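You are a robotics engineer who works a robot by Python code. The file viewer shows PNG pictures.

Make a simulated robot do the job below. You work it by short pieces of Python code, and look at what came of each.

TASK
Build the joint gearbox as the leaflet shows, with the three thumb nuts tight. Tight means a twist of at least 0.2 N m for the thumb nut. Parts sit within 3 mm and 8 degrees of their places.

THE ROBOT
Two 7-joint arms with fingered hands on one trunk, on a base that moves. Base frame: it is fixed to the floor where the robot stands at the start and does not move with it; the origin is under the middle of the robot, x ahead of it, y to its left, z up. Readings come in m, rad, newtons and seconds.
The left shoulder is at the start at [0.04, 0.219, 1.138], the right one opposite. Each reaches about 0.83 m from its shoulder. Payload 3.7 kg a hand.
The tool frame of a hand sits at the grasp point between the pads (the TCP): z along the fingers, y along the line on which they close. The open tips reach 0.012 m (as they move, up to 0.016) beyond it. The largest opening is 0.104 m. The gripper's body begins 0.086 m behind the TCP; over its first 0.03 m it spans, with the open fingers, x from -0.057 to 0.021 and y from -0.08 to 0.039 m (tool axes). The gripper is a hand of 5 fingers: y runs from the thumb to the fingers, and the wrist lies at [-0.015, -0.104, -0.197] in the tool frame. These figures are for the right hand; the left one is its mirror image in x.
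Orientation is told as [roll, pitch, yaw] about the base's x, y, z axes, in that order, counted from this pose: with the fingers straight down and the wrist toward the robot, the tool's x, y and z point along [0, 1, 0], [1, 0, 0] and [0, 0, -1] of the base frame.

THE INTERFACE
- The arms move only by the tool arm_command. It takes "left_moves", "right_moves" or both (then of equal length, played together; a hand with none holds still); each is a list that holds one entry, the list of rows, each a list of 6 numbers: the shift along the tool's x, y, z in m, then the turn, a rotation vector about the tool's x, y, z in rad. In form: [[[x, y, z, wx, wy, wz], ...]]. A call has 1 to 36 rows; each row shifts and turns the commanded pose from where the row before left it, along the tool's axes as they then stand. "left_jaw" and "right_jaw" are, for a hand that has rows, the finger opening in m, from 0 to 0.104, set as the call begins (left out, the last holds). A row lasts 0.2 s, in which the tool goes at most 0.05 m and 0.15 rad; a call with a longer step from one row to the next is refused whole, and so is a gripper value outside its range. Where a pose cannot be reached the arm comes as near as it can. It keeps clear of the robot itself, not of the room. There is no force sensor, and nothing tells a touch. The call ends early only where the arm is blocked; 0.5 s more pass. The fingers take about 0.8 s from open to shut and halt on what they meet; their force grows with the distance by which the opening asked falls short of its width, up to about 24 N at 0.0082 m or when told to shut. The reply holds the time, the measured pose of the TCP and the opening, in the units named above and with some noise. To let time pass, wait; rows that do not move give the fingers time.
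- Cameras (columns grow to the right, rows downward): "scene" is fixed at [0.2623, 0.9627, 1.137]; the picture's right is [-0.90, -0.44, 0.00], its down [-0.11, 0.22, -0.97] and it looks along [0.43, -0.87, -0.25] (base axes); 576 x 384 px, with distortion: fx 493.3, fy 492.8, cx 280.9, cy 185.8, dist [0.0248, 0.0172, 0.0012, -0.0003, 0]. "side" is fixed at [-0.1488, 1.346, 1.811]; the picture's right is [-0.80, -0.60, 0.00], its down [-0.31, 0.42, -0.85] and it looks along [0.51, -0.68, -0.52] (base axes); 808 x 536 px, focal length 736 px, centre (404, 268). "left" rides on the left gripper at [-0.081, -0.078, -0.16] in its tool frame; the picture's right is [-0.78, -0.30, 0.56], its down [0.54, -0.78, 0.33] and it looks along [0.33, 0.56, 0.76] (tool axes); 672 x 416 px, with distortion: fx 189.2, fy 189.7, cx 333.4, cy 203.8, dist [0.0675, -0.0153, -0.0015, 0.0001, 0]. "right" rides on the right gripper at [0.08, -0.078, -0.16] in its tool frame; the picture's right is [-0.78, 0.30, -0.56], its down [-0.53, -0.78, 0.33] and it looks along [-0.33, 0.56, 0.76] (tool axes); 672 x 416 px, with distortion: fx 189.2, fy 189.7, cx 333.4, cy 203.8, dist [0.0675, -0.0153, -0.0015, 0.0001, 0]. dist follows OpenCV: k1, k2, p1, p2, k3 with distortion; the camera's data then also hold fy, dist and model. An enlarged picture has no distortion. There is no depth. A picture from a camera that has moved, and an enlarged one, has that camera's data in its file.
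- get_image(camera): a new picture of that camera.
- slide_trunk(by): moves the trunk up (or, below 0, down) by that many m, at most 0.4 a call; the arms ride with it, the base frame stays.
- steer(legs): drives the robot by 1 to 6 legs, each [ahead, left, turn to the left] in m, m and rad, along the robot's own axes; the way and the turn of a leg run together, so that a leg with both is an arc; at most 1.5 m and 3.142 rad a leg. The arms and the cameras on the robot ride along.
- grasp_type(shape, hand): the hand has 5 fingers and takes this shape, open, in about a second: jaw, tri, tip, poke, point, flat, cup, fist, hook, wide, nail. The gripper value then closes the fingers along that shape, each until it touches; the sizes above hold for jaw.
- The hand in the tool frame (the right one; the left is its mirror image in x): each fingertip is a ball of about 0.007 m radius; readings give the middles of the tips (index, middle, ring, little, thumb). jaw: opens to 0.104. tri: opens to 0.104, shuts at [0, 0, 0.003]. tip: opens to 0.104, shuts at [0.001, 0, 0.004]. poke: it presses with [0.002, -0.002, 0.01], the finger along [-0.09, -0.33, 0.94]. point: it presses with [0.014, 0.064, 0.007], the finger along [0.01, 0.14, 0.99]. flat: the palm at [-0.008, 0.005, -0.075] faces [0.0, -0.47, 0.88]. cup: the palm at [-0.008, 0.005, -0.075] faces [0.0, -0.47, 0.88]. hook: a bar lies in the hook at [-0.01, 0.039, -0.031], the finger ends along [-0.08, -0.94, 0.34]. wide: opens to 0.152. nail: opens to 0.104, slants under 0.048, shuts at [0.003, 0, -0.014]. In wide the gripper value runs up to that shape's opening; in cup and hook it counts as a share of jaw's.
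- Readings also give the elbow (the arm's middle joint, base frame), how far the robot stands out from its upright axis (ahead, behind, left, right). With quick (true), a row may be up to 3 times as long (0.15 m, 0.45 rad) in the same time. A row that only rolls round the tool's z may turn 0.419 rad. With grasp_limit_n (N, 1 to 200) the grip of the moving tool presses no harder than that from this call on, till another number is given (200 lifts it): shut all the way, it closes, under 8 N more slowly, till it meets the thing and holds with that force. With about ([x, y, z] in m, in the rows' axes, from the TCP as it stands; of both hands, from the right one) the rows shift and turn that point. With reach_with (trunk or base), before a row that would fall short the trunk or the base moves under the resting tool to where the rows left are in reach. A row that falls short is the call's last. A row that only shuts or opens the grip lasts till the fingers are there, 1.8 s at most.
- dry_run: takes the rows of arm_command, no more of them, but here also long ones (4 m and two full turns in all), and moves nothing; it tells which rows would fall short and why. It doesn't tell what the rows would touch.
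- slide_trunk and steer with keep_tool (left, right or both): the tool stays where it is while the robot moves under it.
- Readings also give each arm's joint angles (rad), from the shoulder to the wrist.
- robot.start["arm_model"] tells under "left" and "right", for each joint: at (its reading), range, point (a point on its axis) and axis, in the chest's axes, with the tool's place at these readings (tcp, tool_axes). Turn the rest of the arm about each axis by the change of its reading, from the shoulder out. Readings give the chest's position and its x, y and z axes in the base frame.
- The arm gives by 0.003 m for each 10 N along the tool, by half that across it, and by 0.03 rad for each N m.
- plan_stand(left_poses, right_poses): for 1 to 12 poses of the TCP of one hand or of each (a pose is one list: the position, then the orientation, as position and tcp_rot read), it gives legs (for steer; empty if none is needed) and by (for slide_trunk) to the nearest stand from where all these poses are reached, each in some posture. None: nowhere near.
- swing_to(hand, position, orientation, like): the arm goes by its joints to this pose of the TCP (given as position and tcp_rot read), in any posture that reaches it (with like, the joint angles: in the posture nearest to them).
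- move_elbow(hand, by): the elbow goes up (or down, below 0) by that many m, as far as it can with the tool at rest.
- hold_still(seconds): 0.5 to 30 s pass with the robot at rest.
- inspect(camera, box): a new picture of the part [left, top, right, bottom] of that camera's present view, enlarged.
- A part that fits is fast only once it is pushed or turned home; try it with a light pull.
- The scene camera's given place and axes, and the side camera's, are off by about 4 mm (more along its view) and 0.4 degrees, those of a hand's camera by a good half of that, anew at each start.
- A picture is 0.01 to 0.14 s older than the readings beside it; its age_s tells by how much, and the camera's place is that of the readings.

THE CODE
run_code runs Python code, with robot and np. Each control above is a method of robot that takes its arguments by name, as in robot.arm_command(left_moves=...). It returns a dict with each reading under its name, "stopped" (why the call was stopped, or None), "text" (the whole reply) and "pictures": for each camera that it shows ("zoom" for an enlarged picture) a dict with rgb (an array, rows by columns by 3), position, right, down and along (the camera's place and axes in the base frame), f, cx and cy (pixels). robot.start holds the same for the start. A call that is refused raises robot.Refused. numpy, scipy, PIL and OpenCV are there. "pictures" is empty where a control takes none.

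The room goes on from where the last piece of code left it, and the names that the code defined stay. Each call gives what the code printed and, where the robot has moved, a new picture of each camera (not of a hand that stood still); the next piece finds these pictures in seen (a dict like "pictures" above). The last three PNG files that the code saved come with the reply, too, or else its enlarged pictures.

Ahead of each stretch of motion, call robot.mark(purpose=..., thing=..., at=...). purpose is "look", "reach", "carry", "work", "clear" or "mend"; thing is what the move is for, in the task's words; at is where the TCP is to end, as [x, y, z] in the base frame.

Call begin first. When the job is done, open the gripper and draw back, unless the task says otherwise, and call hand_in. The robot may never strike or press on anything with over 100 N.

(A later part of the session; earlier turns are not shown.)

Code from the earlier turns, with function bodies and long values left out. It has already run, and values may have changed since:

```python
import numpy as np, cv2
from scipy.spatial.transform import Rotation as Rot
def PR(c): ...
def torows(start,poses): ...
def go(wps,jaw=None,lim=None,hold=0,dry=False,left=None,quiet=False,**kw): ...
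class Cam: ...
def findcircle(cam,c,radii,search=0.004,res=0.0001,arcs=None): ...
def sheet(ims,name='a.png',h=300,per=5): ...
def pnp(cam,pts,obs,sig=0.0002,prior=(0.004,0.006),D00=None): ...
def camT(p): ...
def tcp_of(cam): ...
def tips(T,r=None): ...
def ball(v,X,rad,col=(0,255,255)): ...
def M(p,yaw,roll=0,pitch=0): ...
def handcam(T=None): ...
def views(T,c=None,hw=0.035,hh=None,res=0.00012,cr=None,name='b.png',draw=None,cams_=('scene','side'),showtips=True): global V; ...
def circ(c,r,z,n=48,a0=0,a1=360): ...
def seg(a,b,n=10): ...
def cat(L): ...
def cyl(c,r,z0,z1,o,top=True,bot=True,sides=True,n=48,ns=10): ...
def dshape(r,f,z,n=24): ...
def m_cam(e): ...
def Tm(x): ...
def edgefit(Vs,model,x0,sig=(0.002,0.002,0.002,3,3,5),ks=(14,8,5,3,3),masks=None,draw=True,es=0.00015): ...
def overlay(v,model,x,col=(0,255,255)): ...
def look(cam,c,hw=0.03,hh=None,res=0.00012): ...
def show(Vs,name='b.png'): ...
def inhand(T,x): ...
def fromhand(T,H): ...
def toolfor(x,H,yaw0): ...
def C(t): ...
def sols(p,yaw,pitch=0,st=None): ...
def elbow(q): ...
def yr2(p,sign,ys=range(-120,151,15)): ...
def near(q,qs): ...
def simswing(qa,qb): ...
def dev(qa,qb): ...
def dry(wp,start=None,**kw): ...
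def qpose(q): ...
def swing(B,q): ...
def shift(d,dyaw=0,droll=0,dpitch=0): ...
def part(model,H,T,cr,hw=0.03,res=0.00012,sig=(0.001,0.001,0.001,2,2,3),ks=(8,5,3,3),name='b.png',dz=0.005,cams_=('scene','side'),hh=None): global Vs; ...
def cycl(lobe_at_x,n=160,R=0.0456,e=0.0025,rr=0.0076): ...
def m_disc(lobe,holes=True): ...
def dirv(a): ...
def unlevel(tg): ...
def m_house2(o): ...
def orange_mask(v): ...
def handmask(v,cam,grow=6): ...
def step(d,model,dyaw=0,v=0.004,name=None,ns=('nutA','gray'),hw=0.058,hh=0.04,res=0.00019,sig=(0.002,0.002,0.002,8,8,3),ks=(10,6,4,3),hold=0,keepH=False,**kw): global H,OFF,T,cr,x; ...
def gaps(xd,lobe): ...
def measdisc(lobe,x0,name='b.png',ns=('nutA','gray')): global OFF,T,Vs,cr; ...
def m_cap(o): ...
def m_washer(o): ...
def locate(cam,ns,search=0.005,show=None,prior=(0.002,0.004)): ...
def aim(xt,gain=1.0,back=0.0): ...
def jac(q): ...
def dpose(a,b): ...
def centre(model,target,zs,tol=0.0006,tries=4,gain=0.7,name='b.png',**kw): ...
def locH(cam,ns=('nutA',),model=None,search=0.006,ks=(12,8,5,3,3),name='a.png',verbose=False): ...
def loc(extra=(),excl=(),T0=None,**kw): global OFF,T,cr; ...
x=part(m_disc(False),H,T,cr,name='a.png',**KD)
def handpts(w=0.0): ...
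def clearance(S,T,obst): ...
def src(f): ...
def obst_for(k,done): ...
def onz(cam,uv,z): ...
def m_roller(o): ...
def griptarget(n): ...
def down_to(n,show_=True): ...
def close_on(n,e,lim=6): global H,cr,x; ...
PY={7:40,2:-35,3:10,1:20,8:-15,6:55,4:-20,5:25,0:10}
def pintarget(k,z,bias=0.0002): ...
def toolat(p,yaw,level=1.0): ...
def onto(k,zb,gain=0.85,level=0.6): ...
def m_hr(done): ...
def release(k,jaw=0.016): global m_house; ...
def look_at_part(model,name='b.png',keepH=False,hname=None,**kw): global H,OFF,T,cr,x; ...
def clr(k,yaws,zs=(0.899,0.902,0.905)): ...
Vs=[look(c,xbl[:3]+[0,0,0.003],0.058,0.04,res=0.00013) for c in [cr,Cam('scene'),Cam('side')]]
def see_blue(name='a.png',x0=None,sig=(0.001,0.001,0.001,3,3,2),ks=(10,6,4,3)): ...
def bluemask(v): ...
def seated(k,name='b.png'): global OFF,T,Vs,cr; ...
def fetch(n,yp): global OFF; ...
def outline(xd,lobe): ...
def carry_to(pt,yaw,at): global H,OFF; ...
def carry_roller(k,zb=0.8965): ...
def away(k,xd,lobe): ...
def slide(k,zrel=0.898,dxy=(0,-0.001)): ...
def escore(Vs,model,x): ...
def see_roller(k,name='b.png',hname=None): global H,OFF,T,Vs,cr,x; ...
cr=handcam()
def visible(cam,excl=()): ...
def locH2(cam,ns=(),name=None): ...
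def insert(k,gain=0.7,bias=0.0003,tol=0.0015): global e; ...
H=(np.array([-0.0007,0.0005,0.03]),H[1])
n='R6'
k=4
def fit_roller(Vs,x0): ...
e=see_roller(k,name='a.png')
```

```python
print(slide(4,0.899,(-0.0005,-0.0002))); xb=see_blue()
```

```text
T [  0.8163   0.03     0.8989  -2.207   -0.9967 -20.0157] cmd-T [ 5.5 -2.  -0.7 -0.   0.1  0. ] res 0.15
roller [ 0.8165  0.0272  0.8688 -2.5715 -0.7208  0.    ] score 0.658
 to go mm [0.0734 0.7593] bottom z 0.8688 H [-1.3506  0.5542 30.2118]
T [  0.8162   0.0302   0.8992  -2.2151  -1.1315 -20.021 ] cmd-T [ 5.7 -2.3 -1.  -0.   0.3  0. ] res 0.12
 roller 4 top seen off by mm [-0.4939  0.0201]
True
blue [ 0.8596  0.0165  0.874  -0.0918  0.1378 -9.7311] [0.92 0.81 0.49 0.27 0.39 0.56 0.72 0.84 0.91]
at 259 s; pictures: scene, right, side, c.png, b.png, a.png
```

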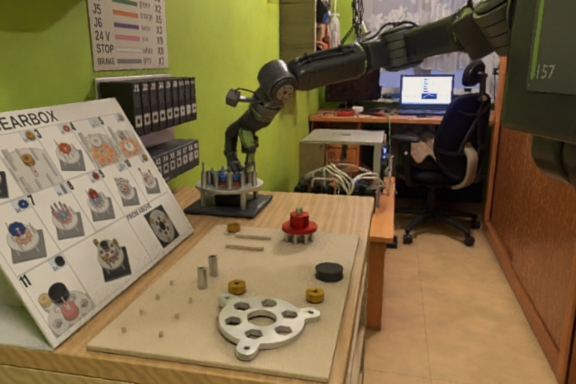

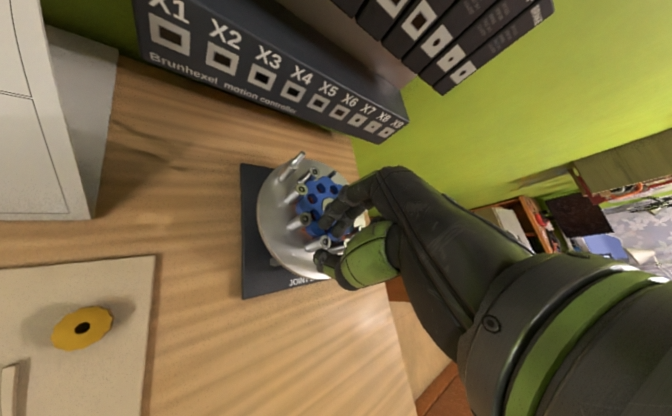

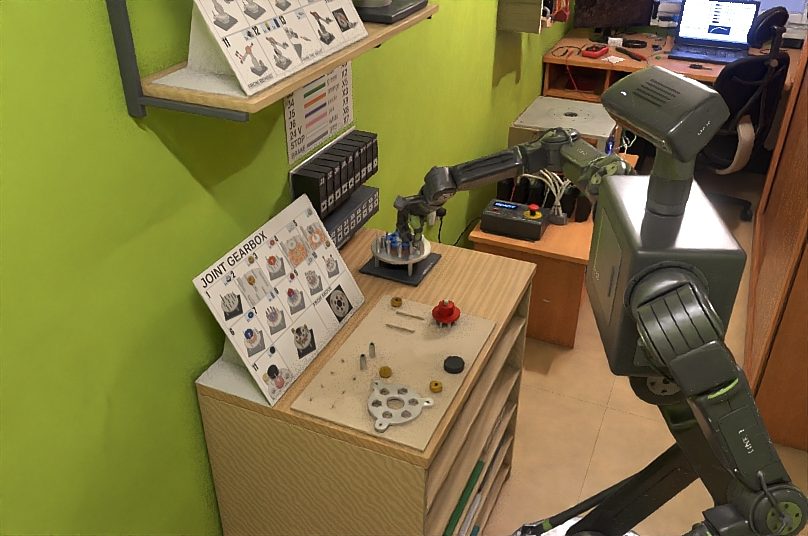

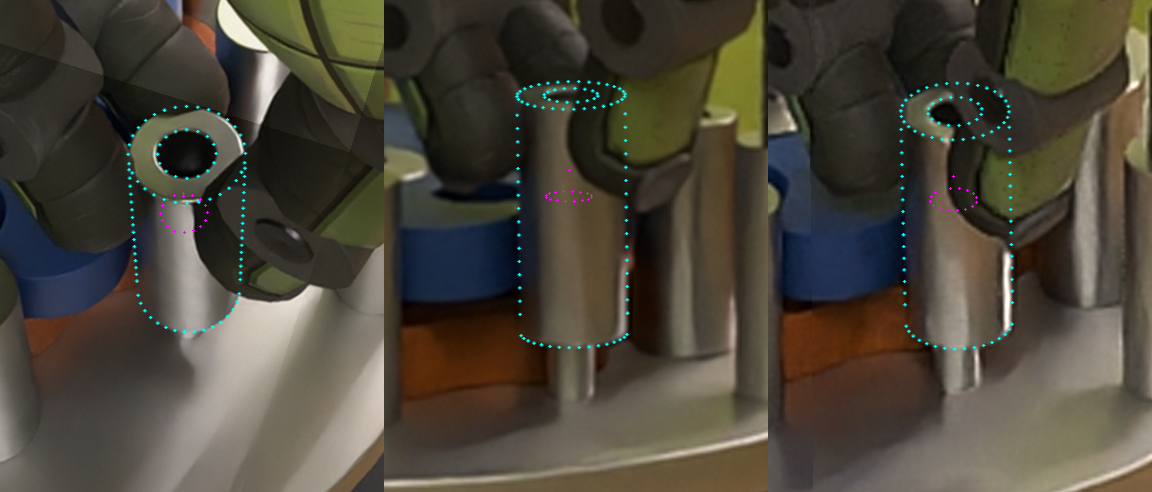

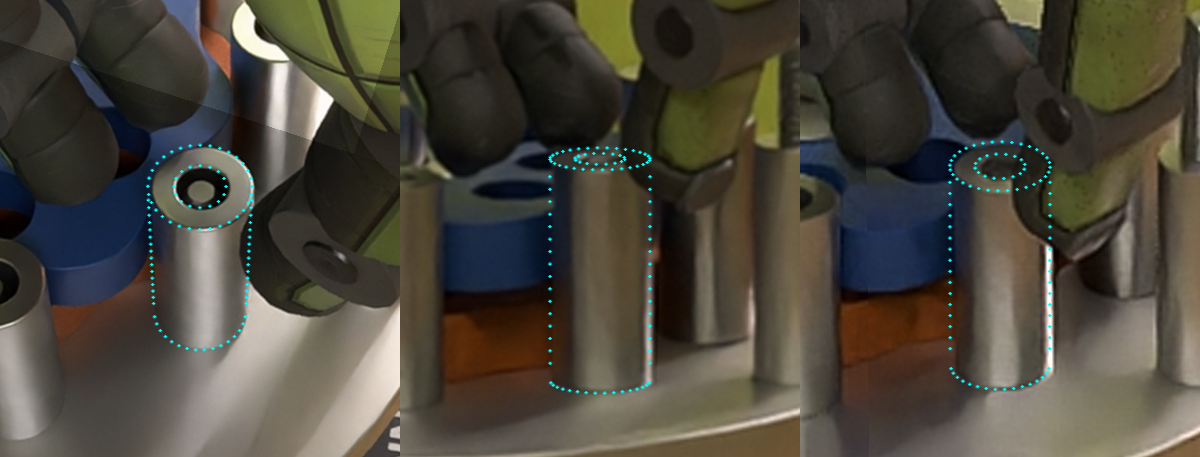

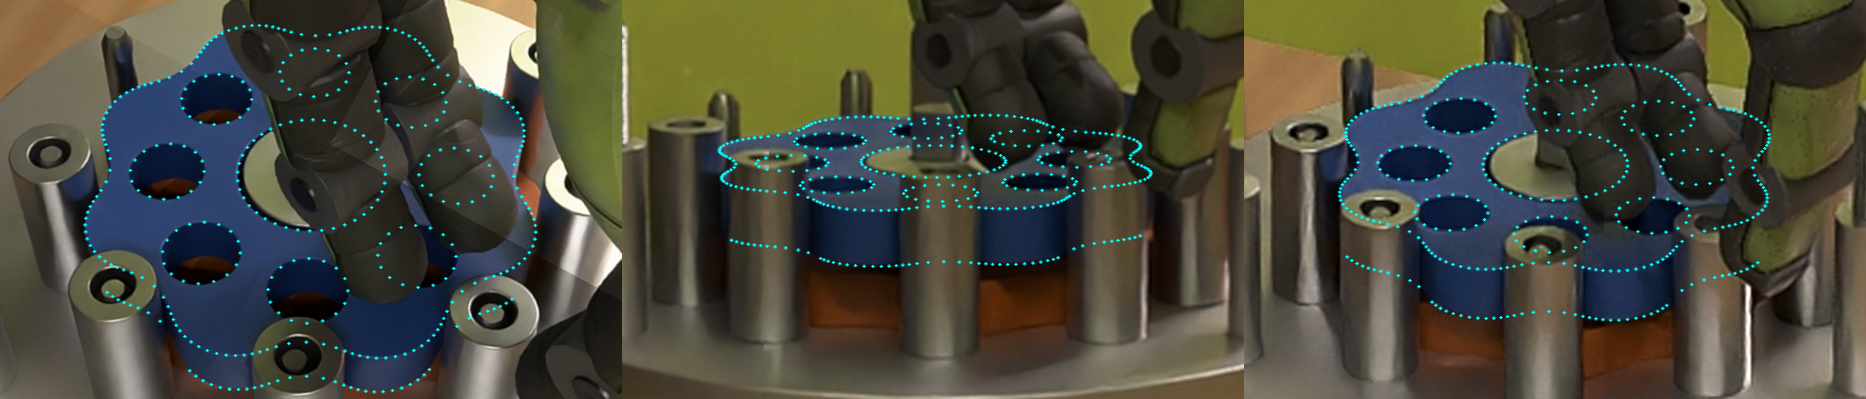

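```python
H=(np.array([-0.0007,0.0005,0.03]),H[1]); clr(8,[-25,-20,-15,-10,-5,0],zs=(0.903,))
OFFR=np.array([0.0046,-0.0010,-0.0003,0,0,0]); OFFRH=np.array([0.0044,-0.001,0.0])
n='R2'; k=8; PY[8]=-10
fetch(n,50); carry_roller(k); e=see_roller(k,hname='a.png')
```

```text
0.903 {-25: 6.2, -20: 7.6, -15: 8.0, -10: 8.0, -5: 6.9, 0: 5.6}
{'cv1': 0.11, 'nutB': 0.12, 'nutC': 0.29, 'cv2': 0.23, 'cv3': 0.05, 'R2': 0.03} 
 T [ 0.6611  0.4132  0.8606  0.0231 -0.0667 50.1106] cmd-T [ 3.3616 -3.723   2.0863 -0.0231  0.0667 -0.1106]
{'cv1': 0.19, 'nutB': 0.05, 'cv3': 0.1, 'R2': 0.14} 
 T [ 0.6591  0.4112  0.8389  0.0307  0.0313 50.0563] cmd-T [ 5.0441 -2.5338  0.597  -0.0307 -0.0313 -0.0563]
 roller off in tool axes, mm [-1.0401 -0.0652 -0.2717]
 width 0.0036 [[0.0097, 0.0055, 0.0041], [-0.0093, 0.0115, 0.0043], [-0.0002, -0.0112, 0.0035]]
{'cv1': 0.11, 'nutB': 0.05, 'cv3': 0.06} 
 T [ 0.6592  0.4114  0.8396 -0.0218 -0.0049 50.0879] cmd-T [ 4.9558 -2.7065 -0.0762  0.0218  0.0049 -0.0879]
part [ 0.6609  0.4098  0.81    0.3981  0.0474 -0.    ] moved in hand [ 0.2055 -0.8197  0.0137  0.3981  0.0474 -0.    ]
 H [-2.3559 -0.0545 29.5893] [-0.0055 -0.0047 -1.    ]
 tilt in hand 0.4
T [  0.8975  -0.0105   0.9259  -0.1929  -0.1421 -10.0704] cmd-T [ 4.9 -3.  -1.4  0.2  0.1  0.1] res 0.07
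roller [ 0.8971 -0.0131  0.897   1.3224 -0.2689 -0.    ] score 0.713
 to go mm [-0.9023 -1.3337] bottom z 0.897 H [-2.4997 -0.0303 28.9625]
at 270 s; pictures: scene, right, side, c.png, a.png, b.png
```

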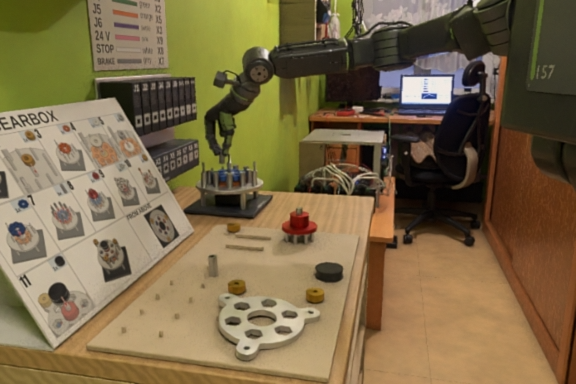

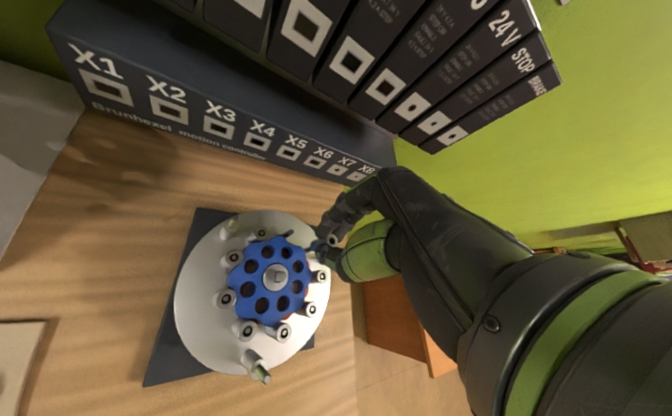

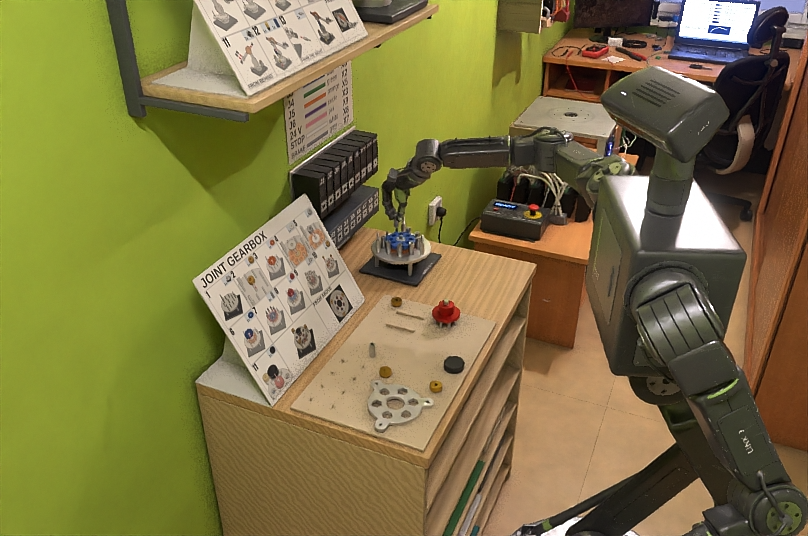

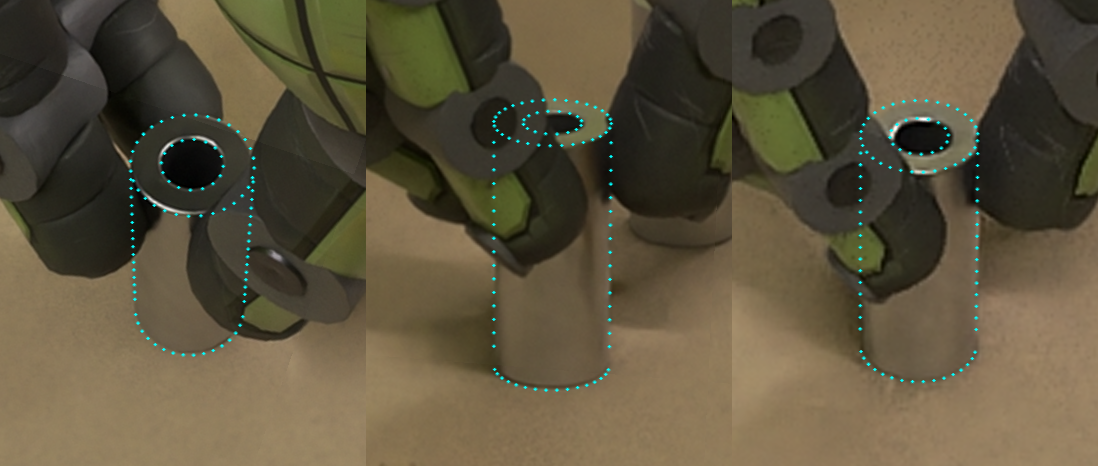

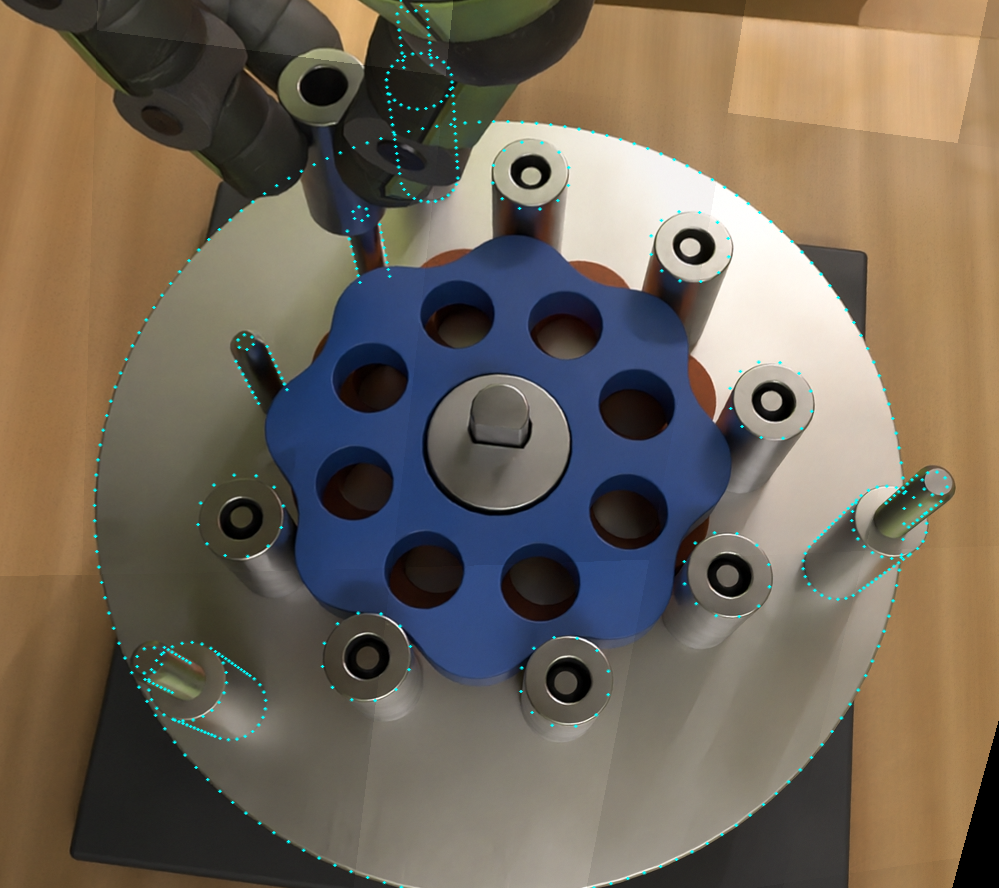

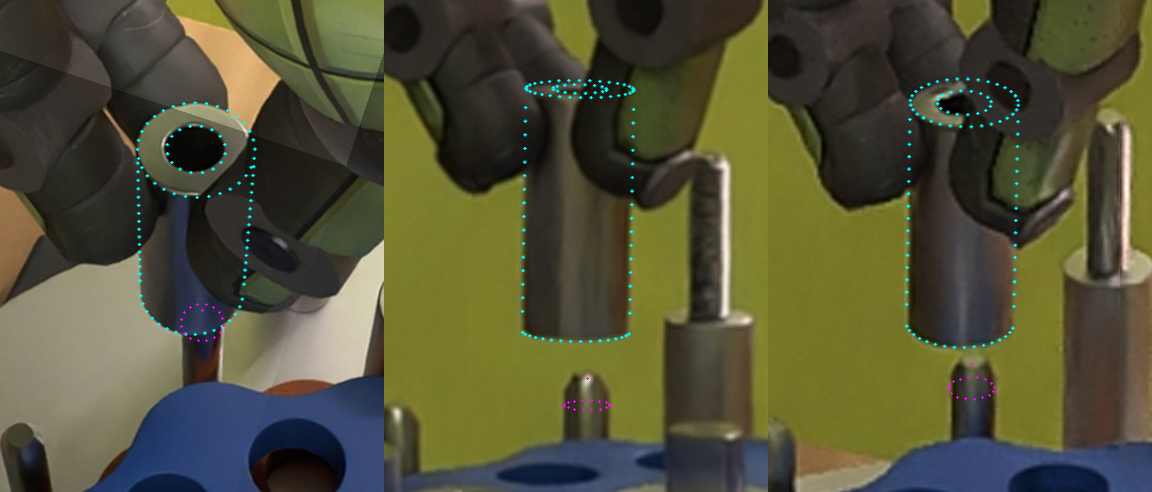

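```python
ok=insert(8,gain=0.65); show(Vs,'a.png')
if ok: print(slide(8,0.901,(e[0]*0.5,e[1]*0.5-0.0007))); xb=see_blue(name='d.png')
```

```text
T [  0.8968  -0.0122   0.9176  -0.2006  -0.1507 -10.05  ] cmd-T [ 5.  -2.2 -1.5  0.2  0.2  0.1] res 0.05
roller [ 0.8966 -0.0151  0.8883  1.1365 -0.4938  0.    ] score 0.7
 to go mm [-0.4829  0.6237] bottom z 0.8883 H [-2.7142  0.2388 29.2403]
T [  0.8965  -0.0123   0.8993  -0.1288  -0.1596 -10.0077] cmd-T [ 5.2 -2.6  0.1  0.1  0.2  0. ] res 0.06
roller [ 0.8955 -0.0137  0.8709  2.9392  0.8464 -0.    ] score 0.487
 to go mm [ 0.6894 -0.7735] bottom z 0.8709 H [-1.4671 -0.8339 28.4335]
T [  0.8965  -0.0122   0.8998  -0.1534  -0.1917 -10.019 ] cmd-T [ 5.1 -2.7 -0.3  0.2  0.2  0. ] res 0.06
 roller 8 top seen off by mm [0.6061 0.1331]
True
blue [ 0.8596  0.0164  0.8739  0.01    0.0374 -9.6121] [0.96 0.91 0.58 0.25 0.29 0.44 0.62 0.78 0.9 ]
at 274 s; pictures: scene, right, side, c.png, b.png, d.png
```

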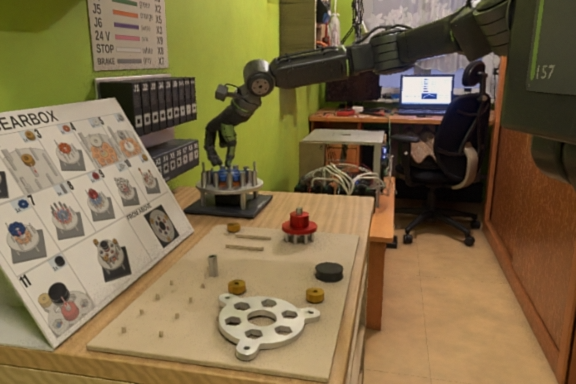

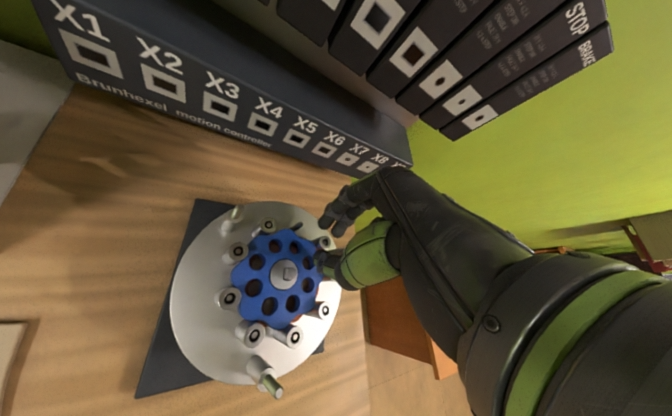

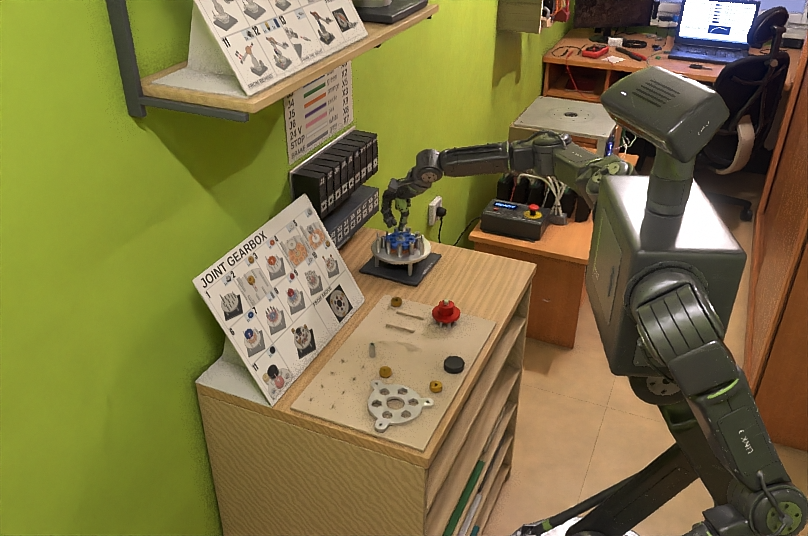

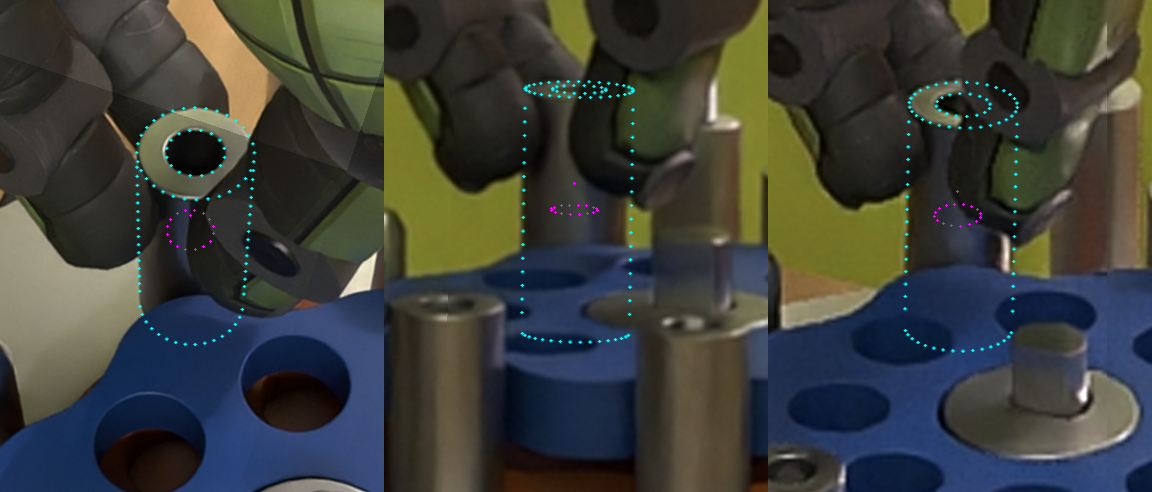

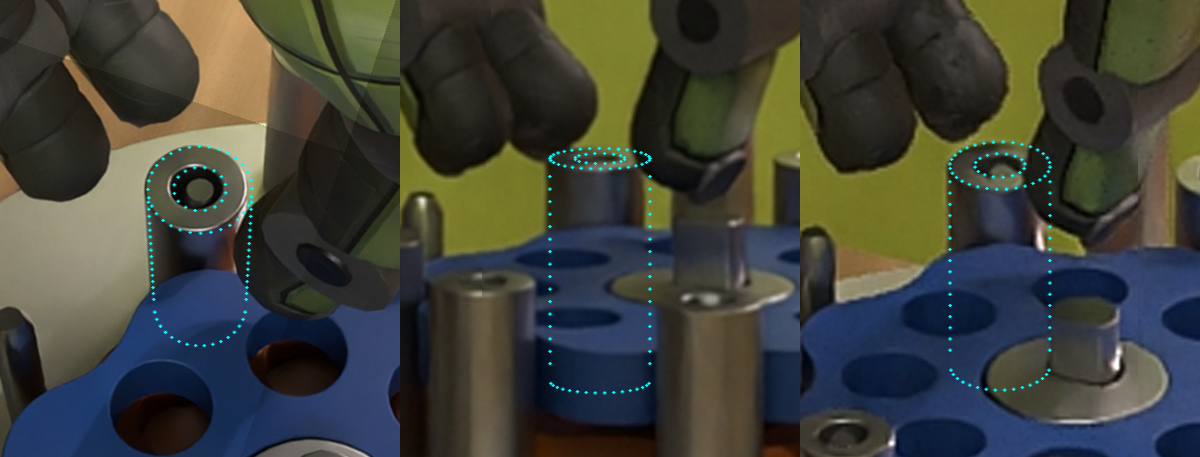

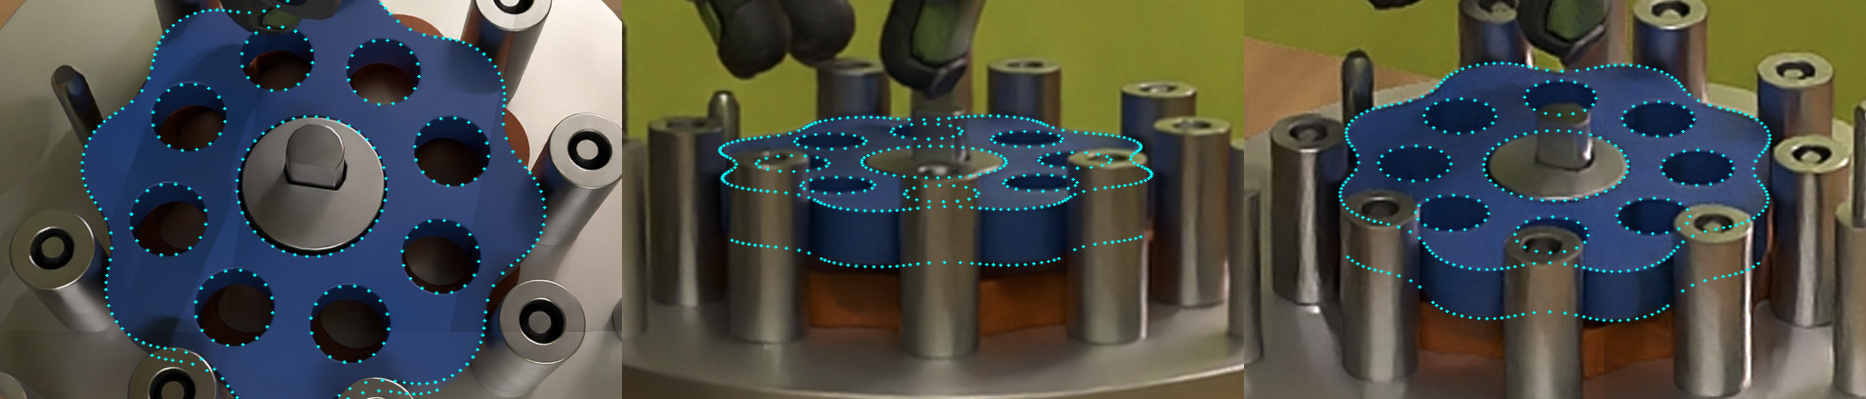

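```python
H=(np.array([-0.0007,0.0005,0.03]),H[1]); clr(0,[-10,0,10,20,30],zs=(0.903,))
OFFR=np.array([0.0047,-0.0015,-0.0003,0,0,0]); OFFRH=np.array([0.004,-0.002,0.0]); OFFH=np.array([0.0052,-0.0022,-0.001,0,0,0])
n='R1'; k=0; PY[0]=15
fetch(n,45); carry_roller(k); e=see_roller(k,hname='a.png')
```

```text
0.903 {-10: 8.0, 0: 8.0, 10: 8.0, 20: 8.0, 30: 8.0}
{'nutB': 0.11, 'nutC': 0.15, 'cv1': 0.17, 'cv3': 0.03, 'nutA': 0.06, 'R1': 0.14} 
 T [ 0.6709  0.365   0.8648 -0.2082 -0.1047 44.8583] cmd-T [ 3.8434  0.3334 -2.1299  0.2082  0.1047  0.1417]
{'nutB': 0.08, 'cv1': 0.2, 'cv3': 0.06, 'nutA': 0.09, 'R1': 0.29} 
 T [ 0.6701  0.3667  0.8395 -0.148   0.037  44.8304] cmd-T [ 4.6225 -0.6131 -1.2001  0.148  -0.037   0.1696]
 roller off in tool axes, mm [0.1568 0.1121 0.2607]
 width 0.0044 [[0.0086, 0.0098, 0.0043], [-0.0096, 0.0078, 0.0047], [-0.0002, -0.0119, 0.0036]]
{'nutB': 0.13, 'cv1': 0.15, 'cv3': 0.06, 'nutA': 0.02} 
 T [ 0.6702  0.3667  0.8398 -0.1602  0.0066 44.8437] cmd-T [ 4.5136 -0.6434 -1.5209  0.1602 -0.0066  0.1563]
part [ 0.6701  0.3669  0.8099 -0.9757  0.3329 -0.    ] moved in hand [-0.872  -0.0372 -0.0954 -0.9757  0.3329 -0.    ]
 H [ 0.2833  0.0721 29.8766] [ 0.0052  0.016  -0.9999]
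 tilt in hand 1.0
T [ 0.9045  0.0124  0.9254 -0.2332 -0.1179 15.0115] cmd-T [ 6.4  0.3 -0.   0.2  0.1 -0. ] res 0.05
roller [ 0.9034  0.0132  0.8966  0.5271  1.7889 -0.    ] score 0.786
 to go mm [2.4642 2.1271] bottom z 0.8966 H [ 1.2026 -0.918  28.7735]
at 284 s; pictures: scene, right, side, c.png, a.png, b.png
```

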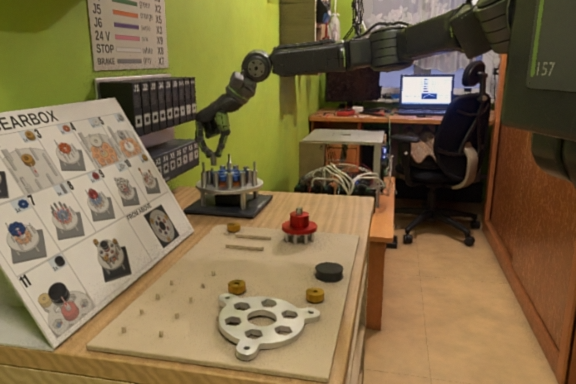

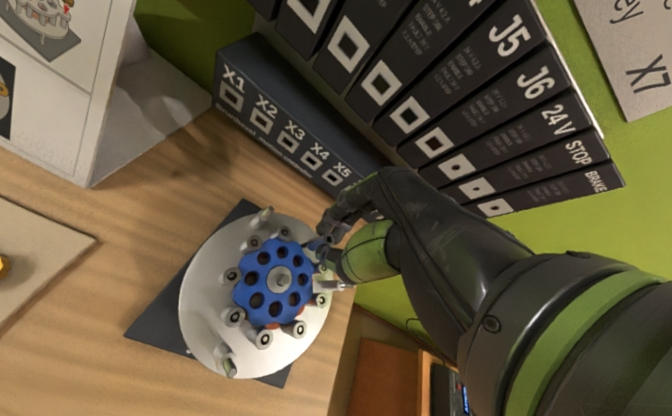

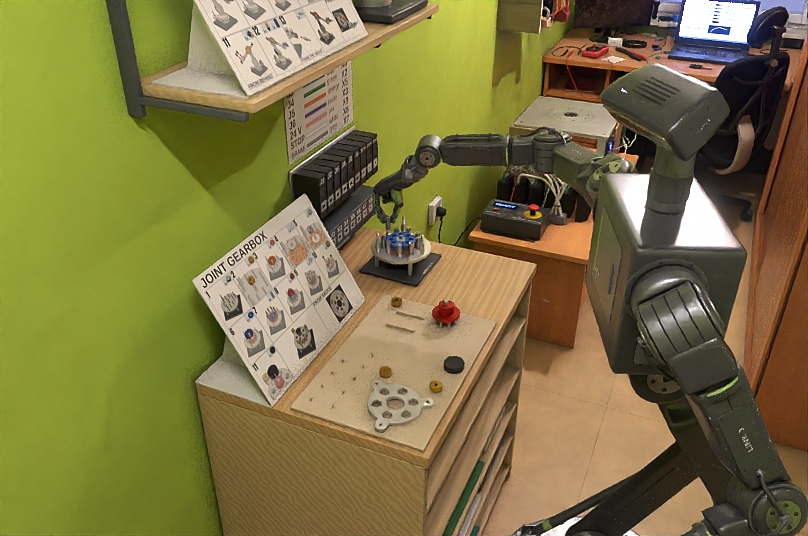

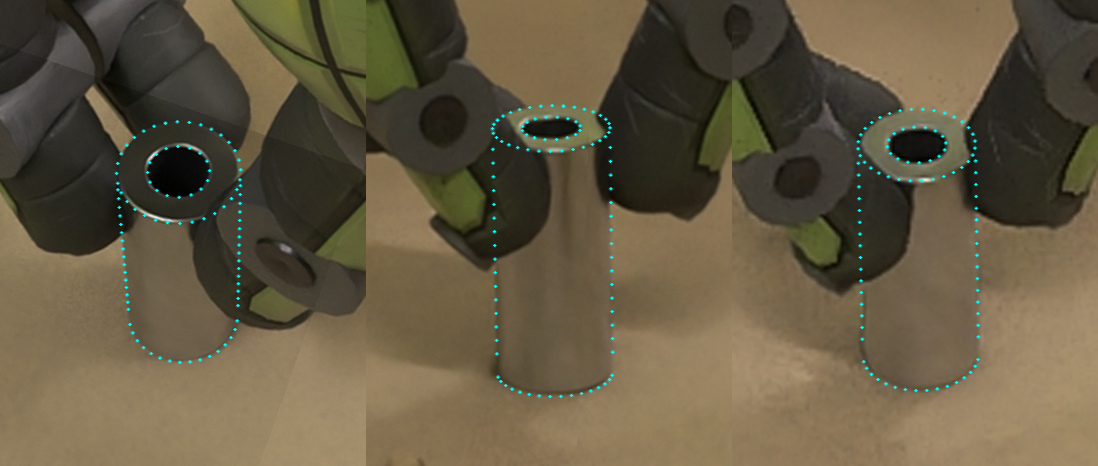

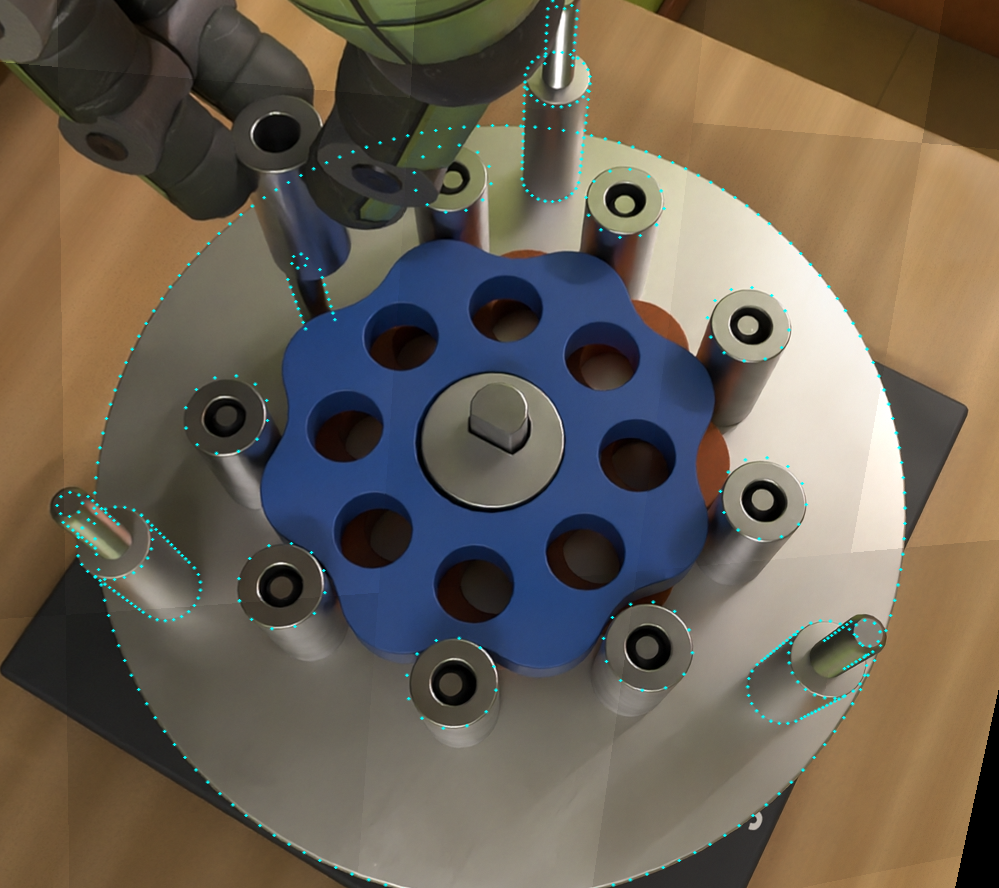

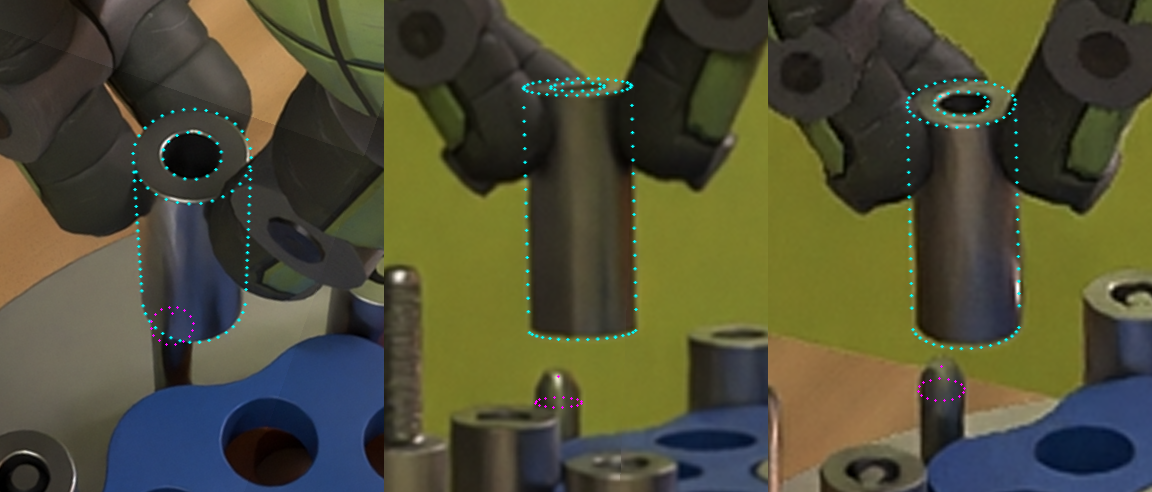

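```python
ok=insert(0,gain=0.55); show(Vs,'a.png')
if ok: print(slide(0,0.902,(e[0]*0.5,e[1]*0.5-0.0004))); xb=see_blue(name='d.png')
```

```text
T [ 0.9057  0.016   0.9193 -0.8207 -1.279  15.0876] cmd-T [ 5.9 -1.9 -2.1  0.   0.  -0.1] res 0.02
roller [ 0.9051  0.0165  0.891   0.6949  1.5338 -0.    ] score 0.858
 to go mm [ 0.733  -1.1757] bottom z 0.891 H [ 1.0687 -1.0166 28.2687]
NOT ON
at 286 s; pictures: scene, right, side, b.png, a.png
```

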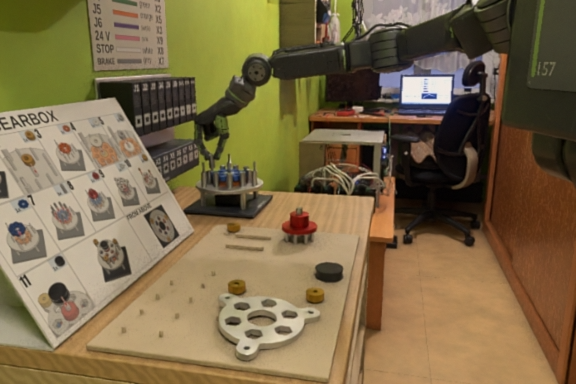

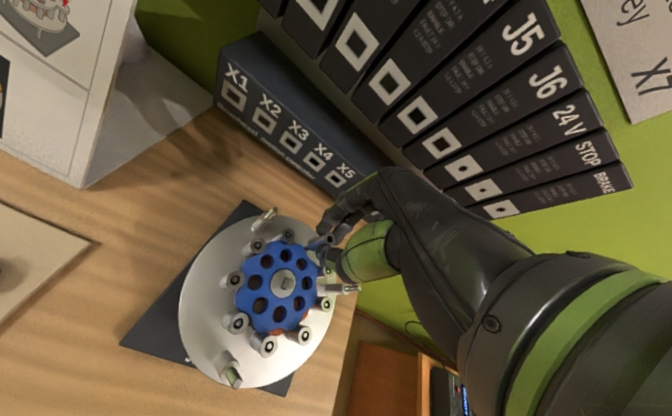

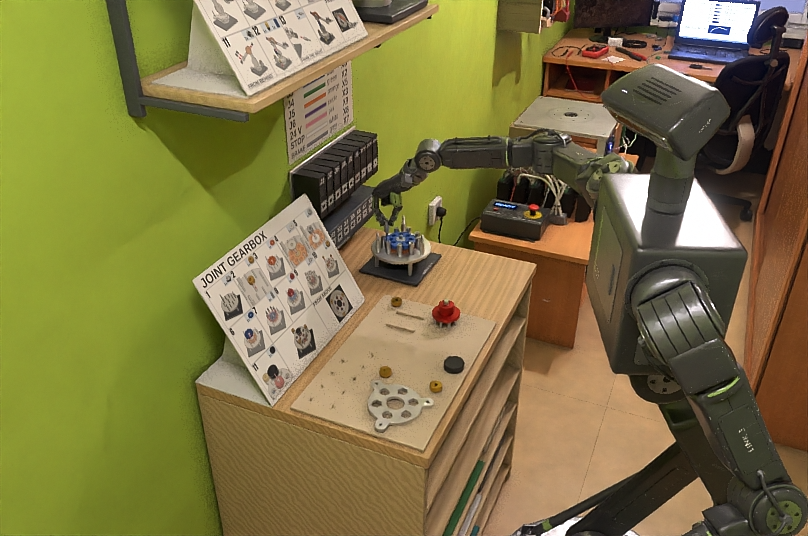

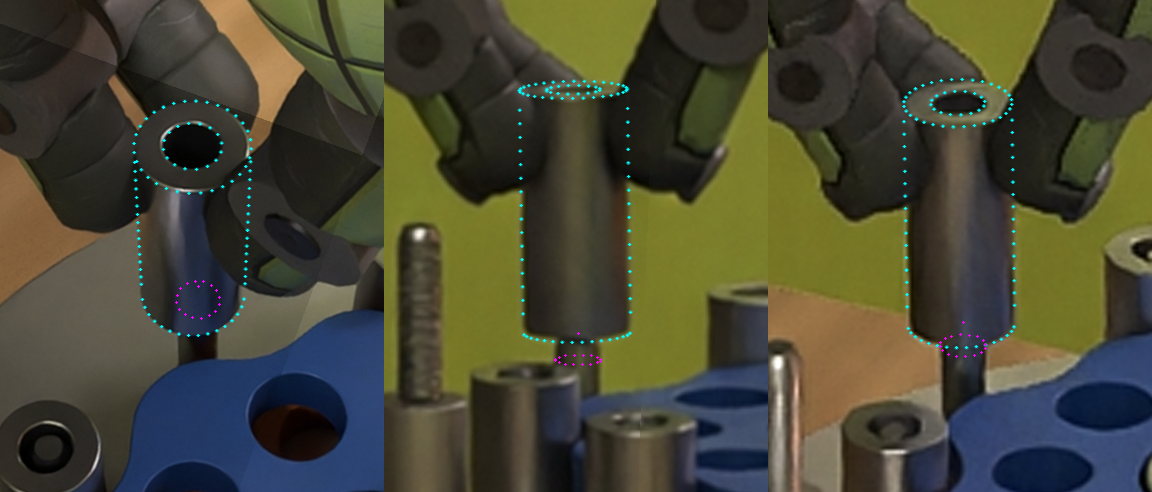

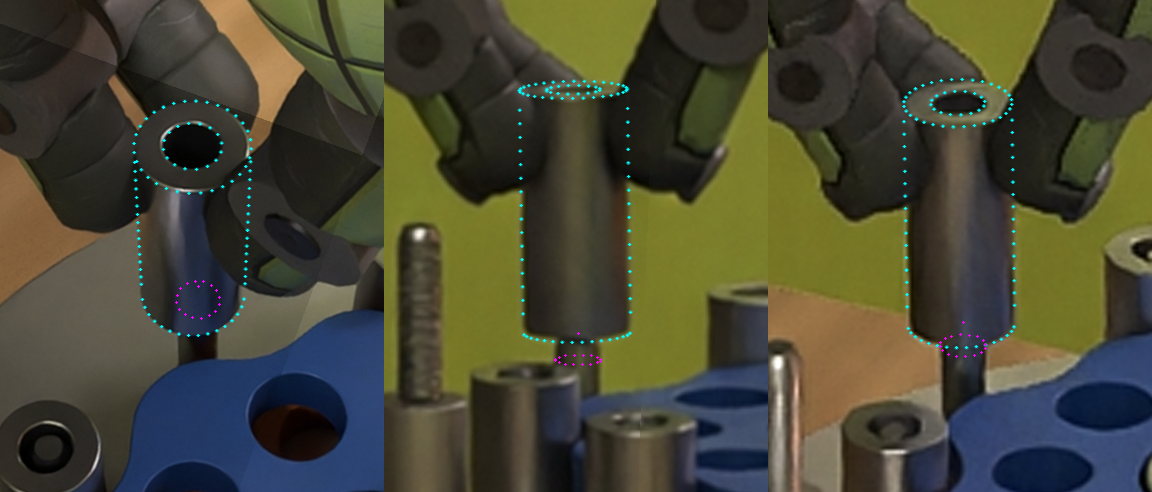

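```python
go([shift([0.0005,-0.0012,0.001]),shift([0.0005,-0.0014,-0.003])],v=0.003,blend=0.0005,hold=1,quiet=True); h0=H[0].copy(); e=see_roller(0,name='a.png')
ok=np.linalg.norm(e)<0.0013 and x[2]<0.8898 and abs(H[0][2]-h0[2])<0.001; print(ok)
if ok: print(slide(0,0.902,(e[0]*0.5,e[1]*0.5-0.0004))); xb=see_blue(name='d.png')
```

```text
T [ 0.9059  0.0161  0.9181 -0.8262 -1.3742 15.0727] cmd-T [ 6.2 -3.3 -3.8  0.   0.1 -0.1] res 0.03
roller [ 0.9053  0.0165  0.8908  0.6882  1.7865 -0.    ] score 0.807
 to go mm [ 0.6009 -1.1596] bottom z 0.8908 H [ 1.0016 -1.1276 27.3086]
False
at 287 s; pictures: scene, side, a.png
```

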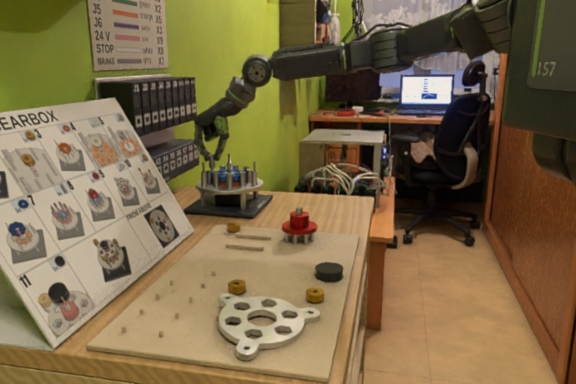

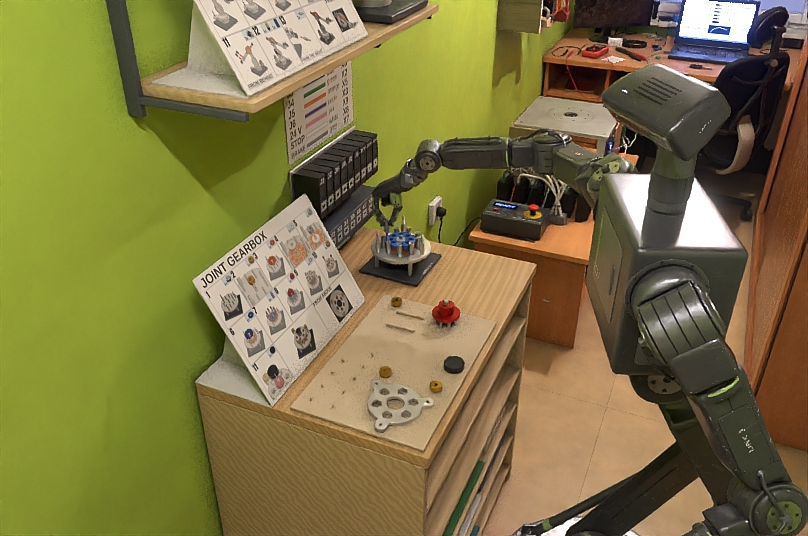

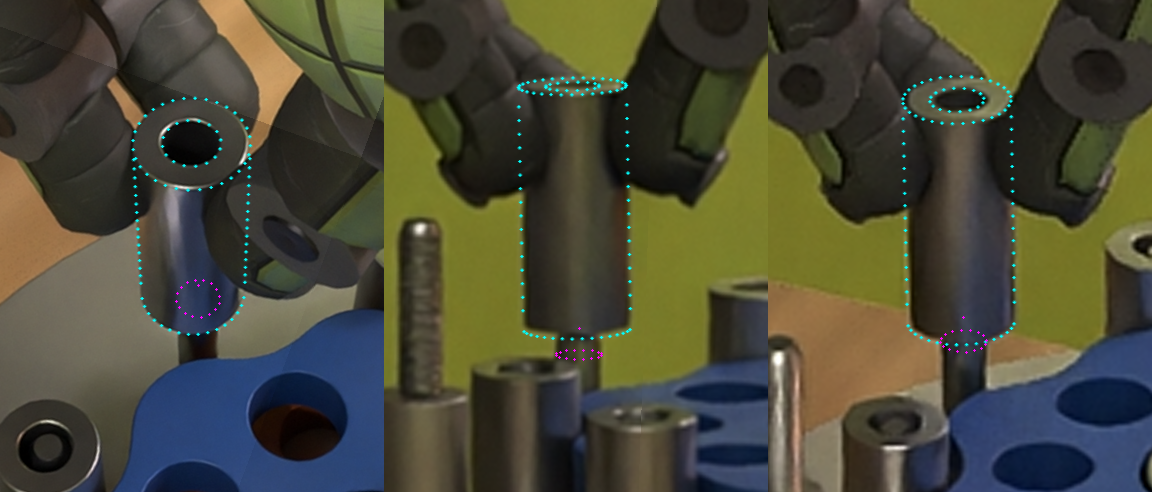

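```python
robot.mark(purpose='mend',thing='roller',at=[0.9063,0.015,0.902])
go([shift([0,0,0.0055])],v=0.004,hold=1,quiet=True); e=see_roller(0,name='a.png')
```

```text
T [ 0.9062  0.0149  0.9196 -0.8858 -1.1949 15.0939] cmd-T [ 5.9 -2.1  0.2  0.1 -0.1 -0.1] res 0.03
roller [ 0.9057  0.0148  0.8915 -0.6661  1.1504 -0.    ] score 0.814
 to go mm [0.1521 0.5377] bottom z 0.8915 H [ 0.5245 -1.0801 28.1254]
at 288 s; pictures: scene, side, a.png
```

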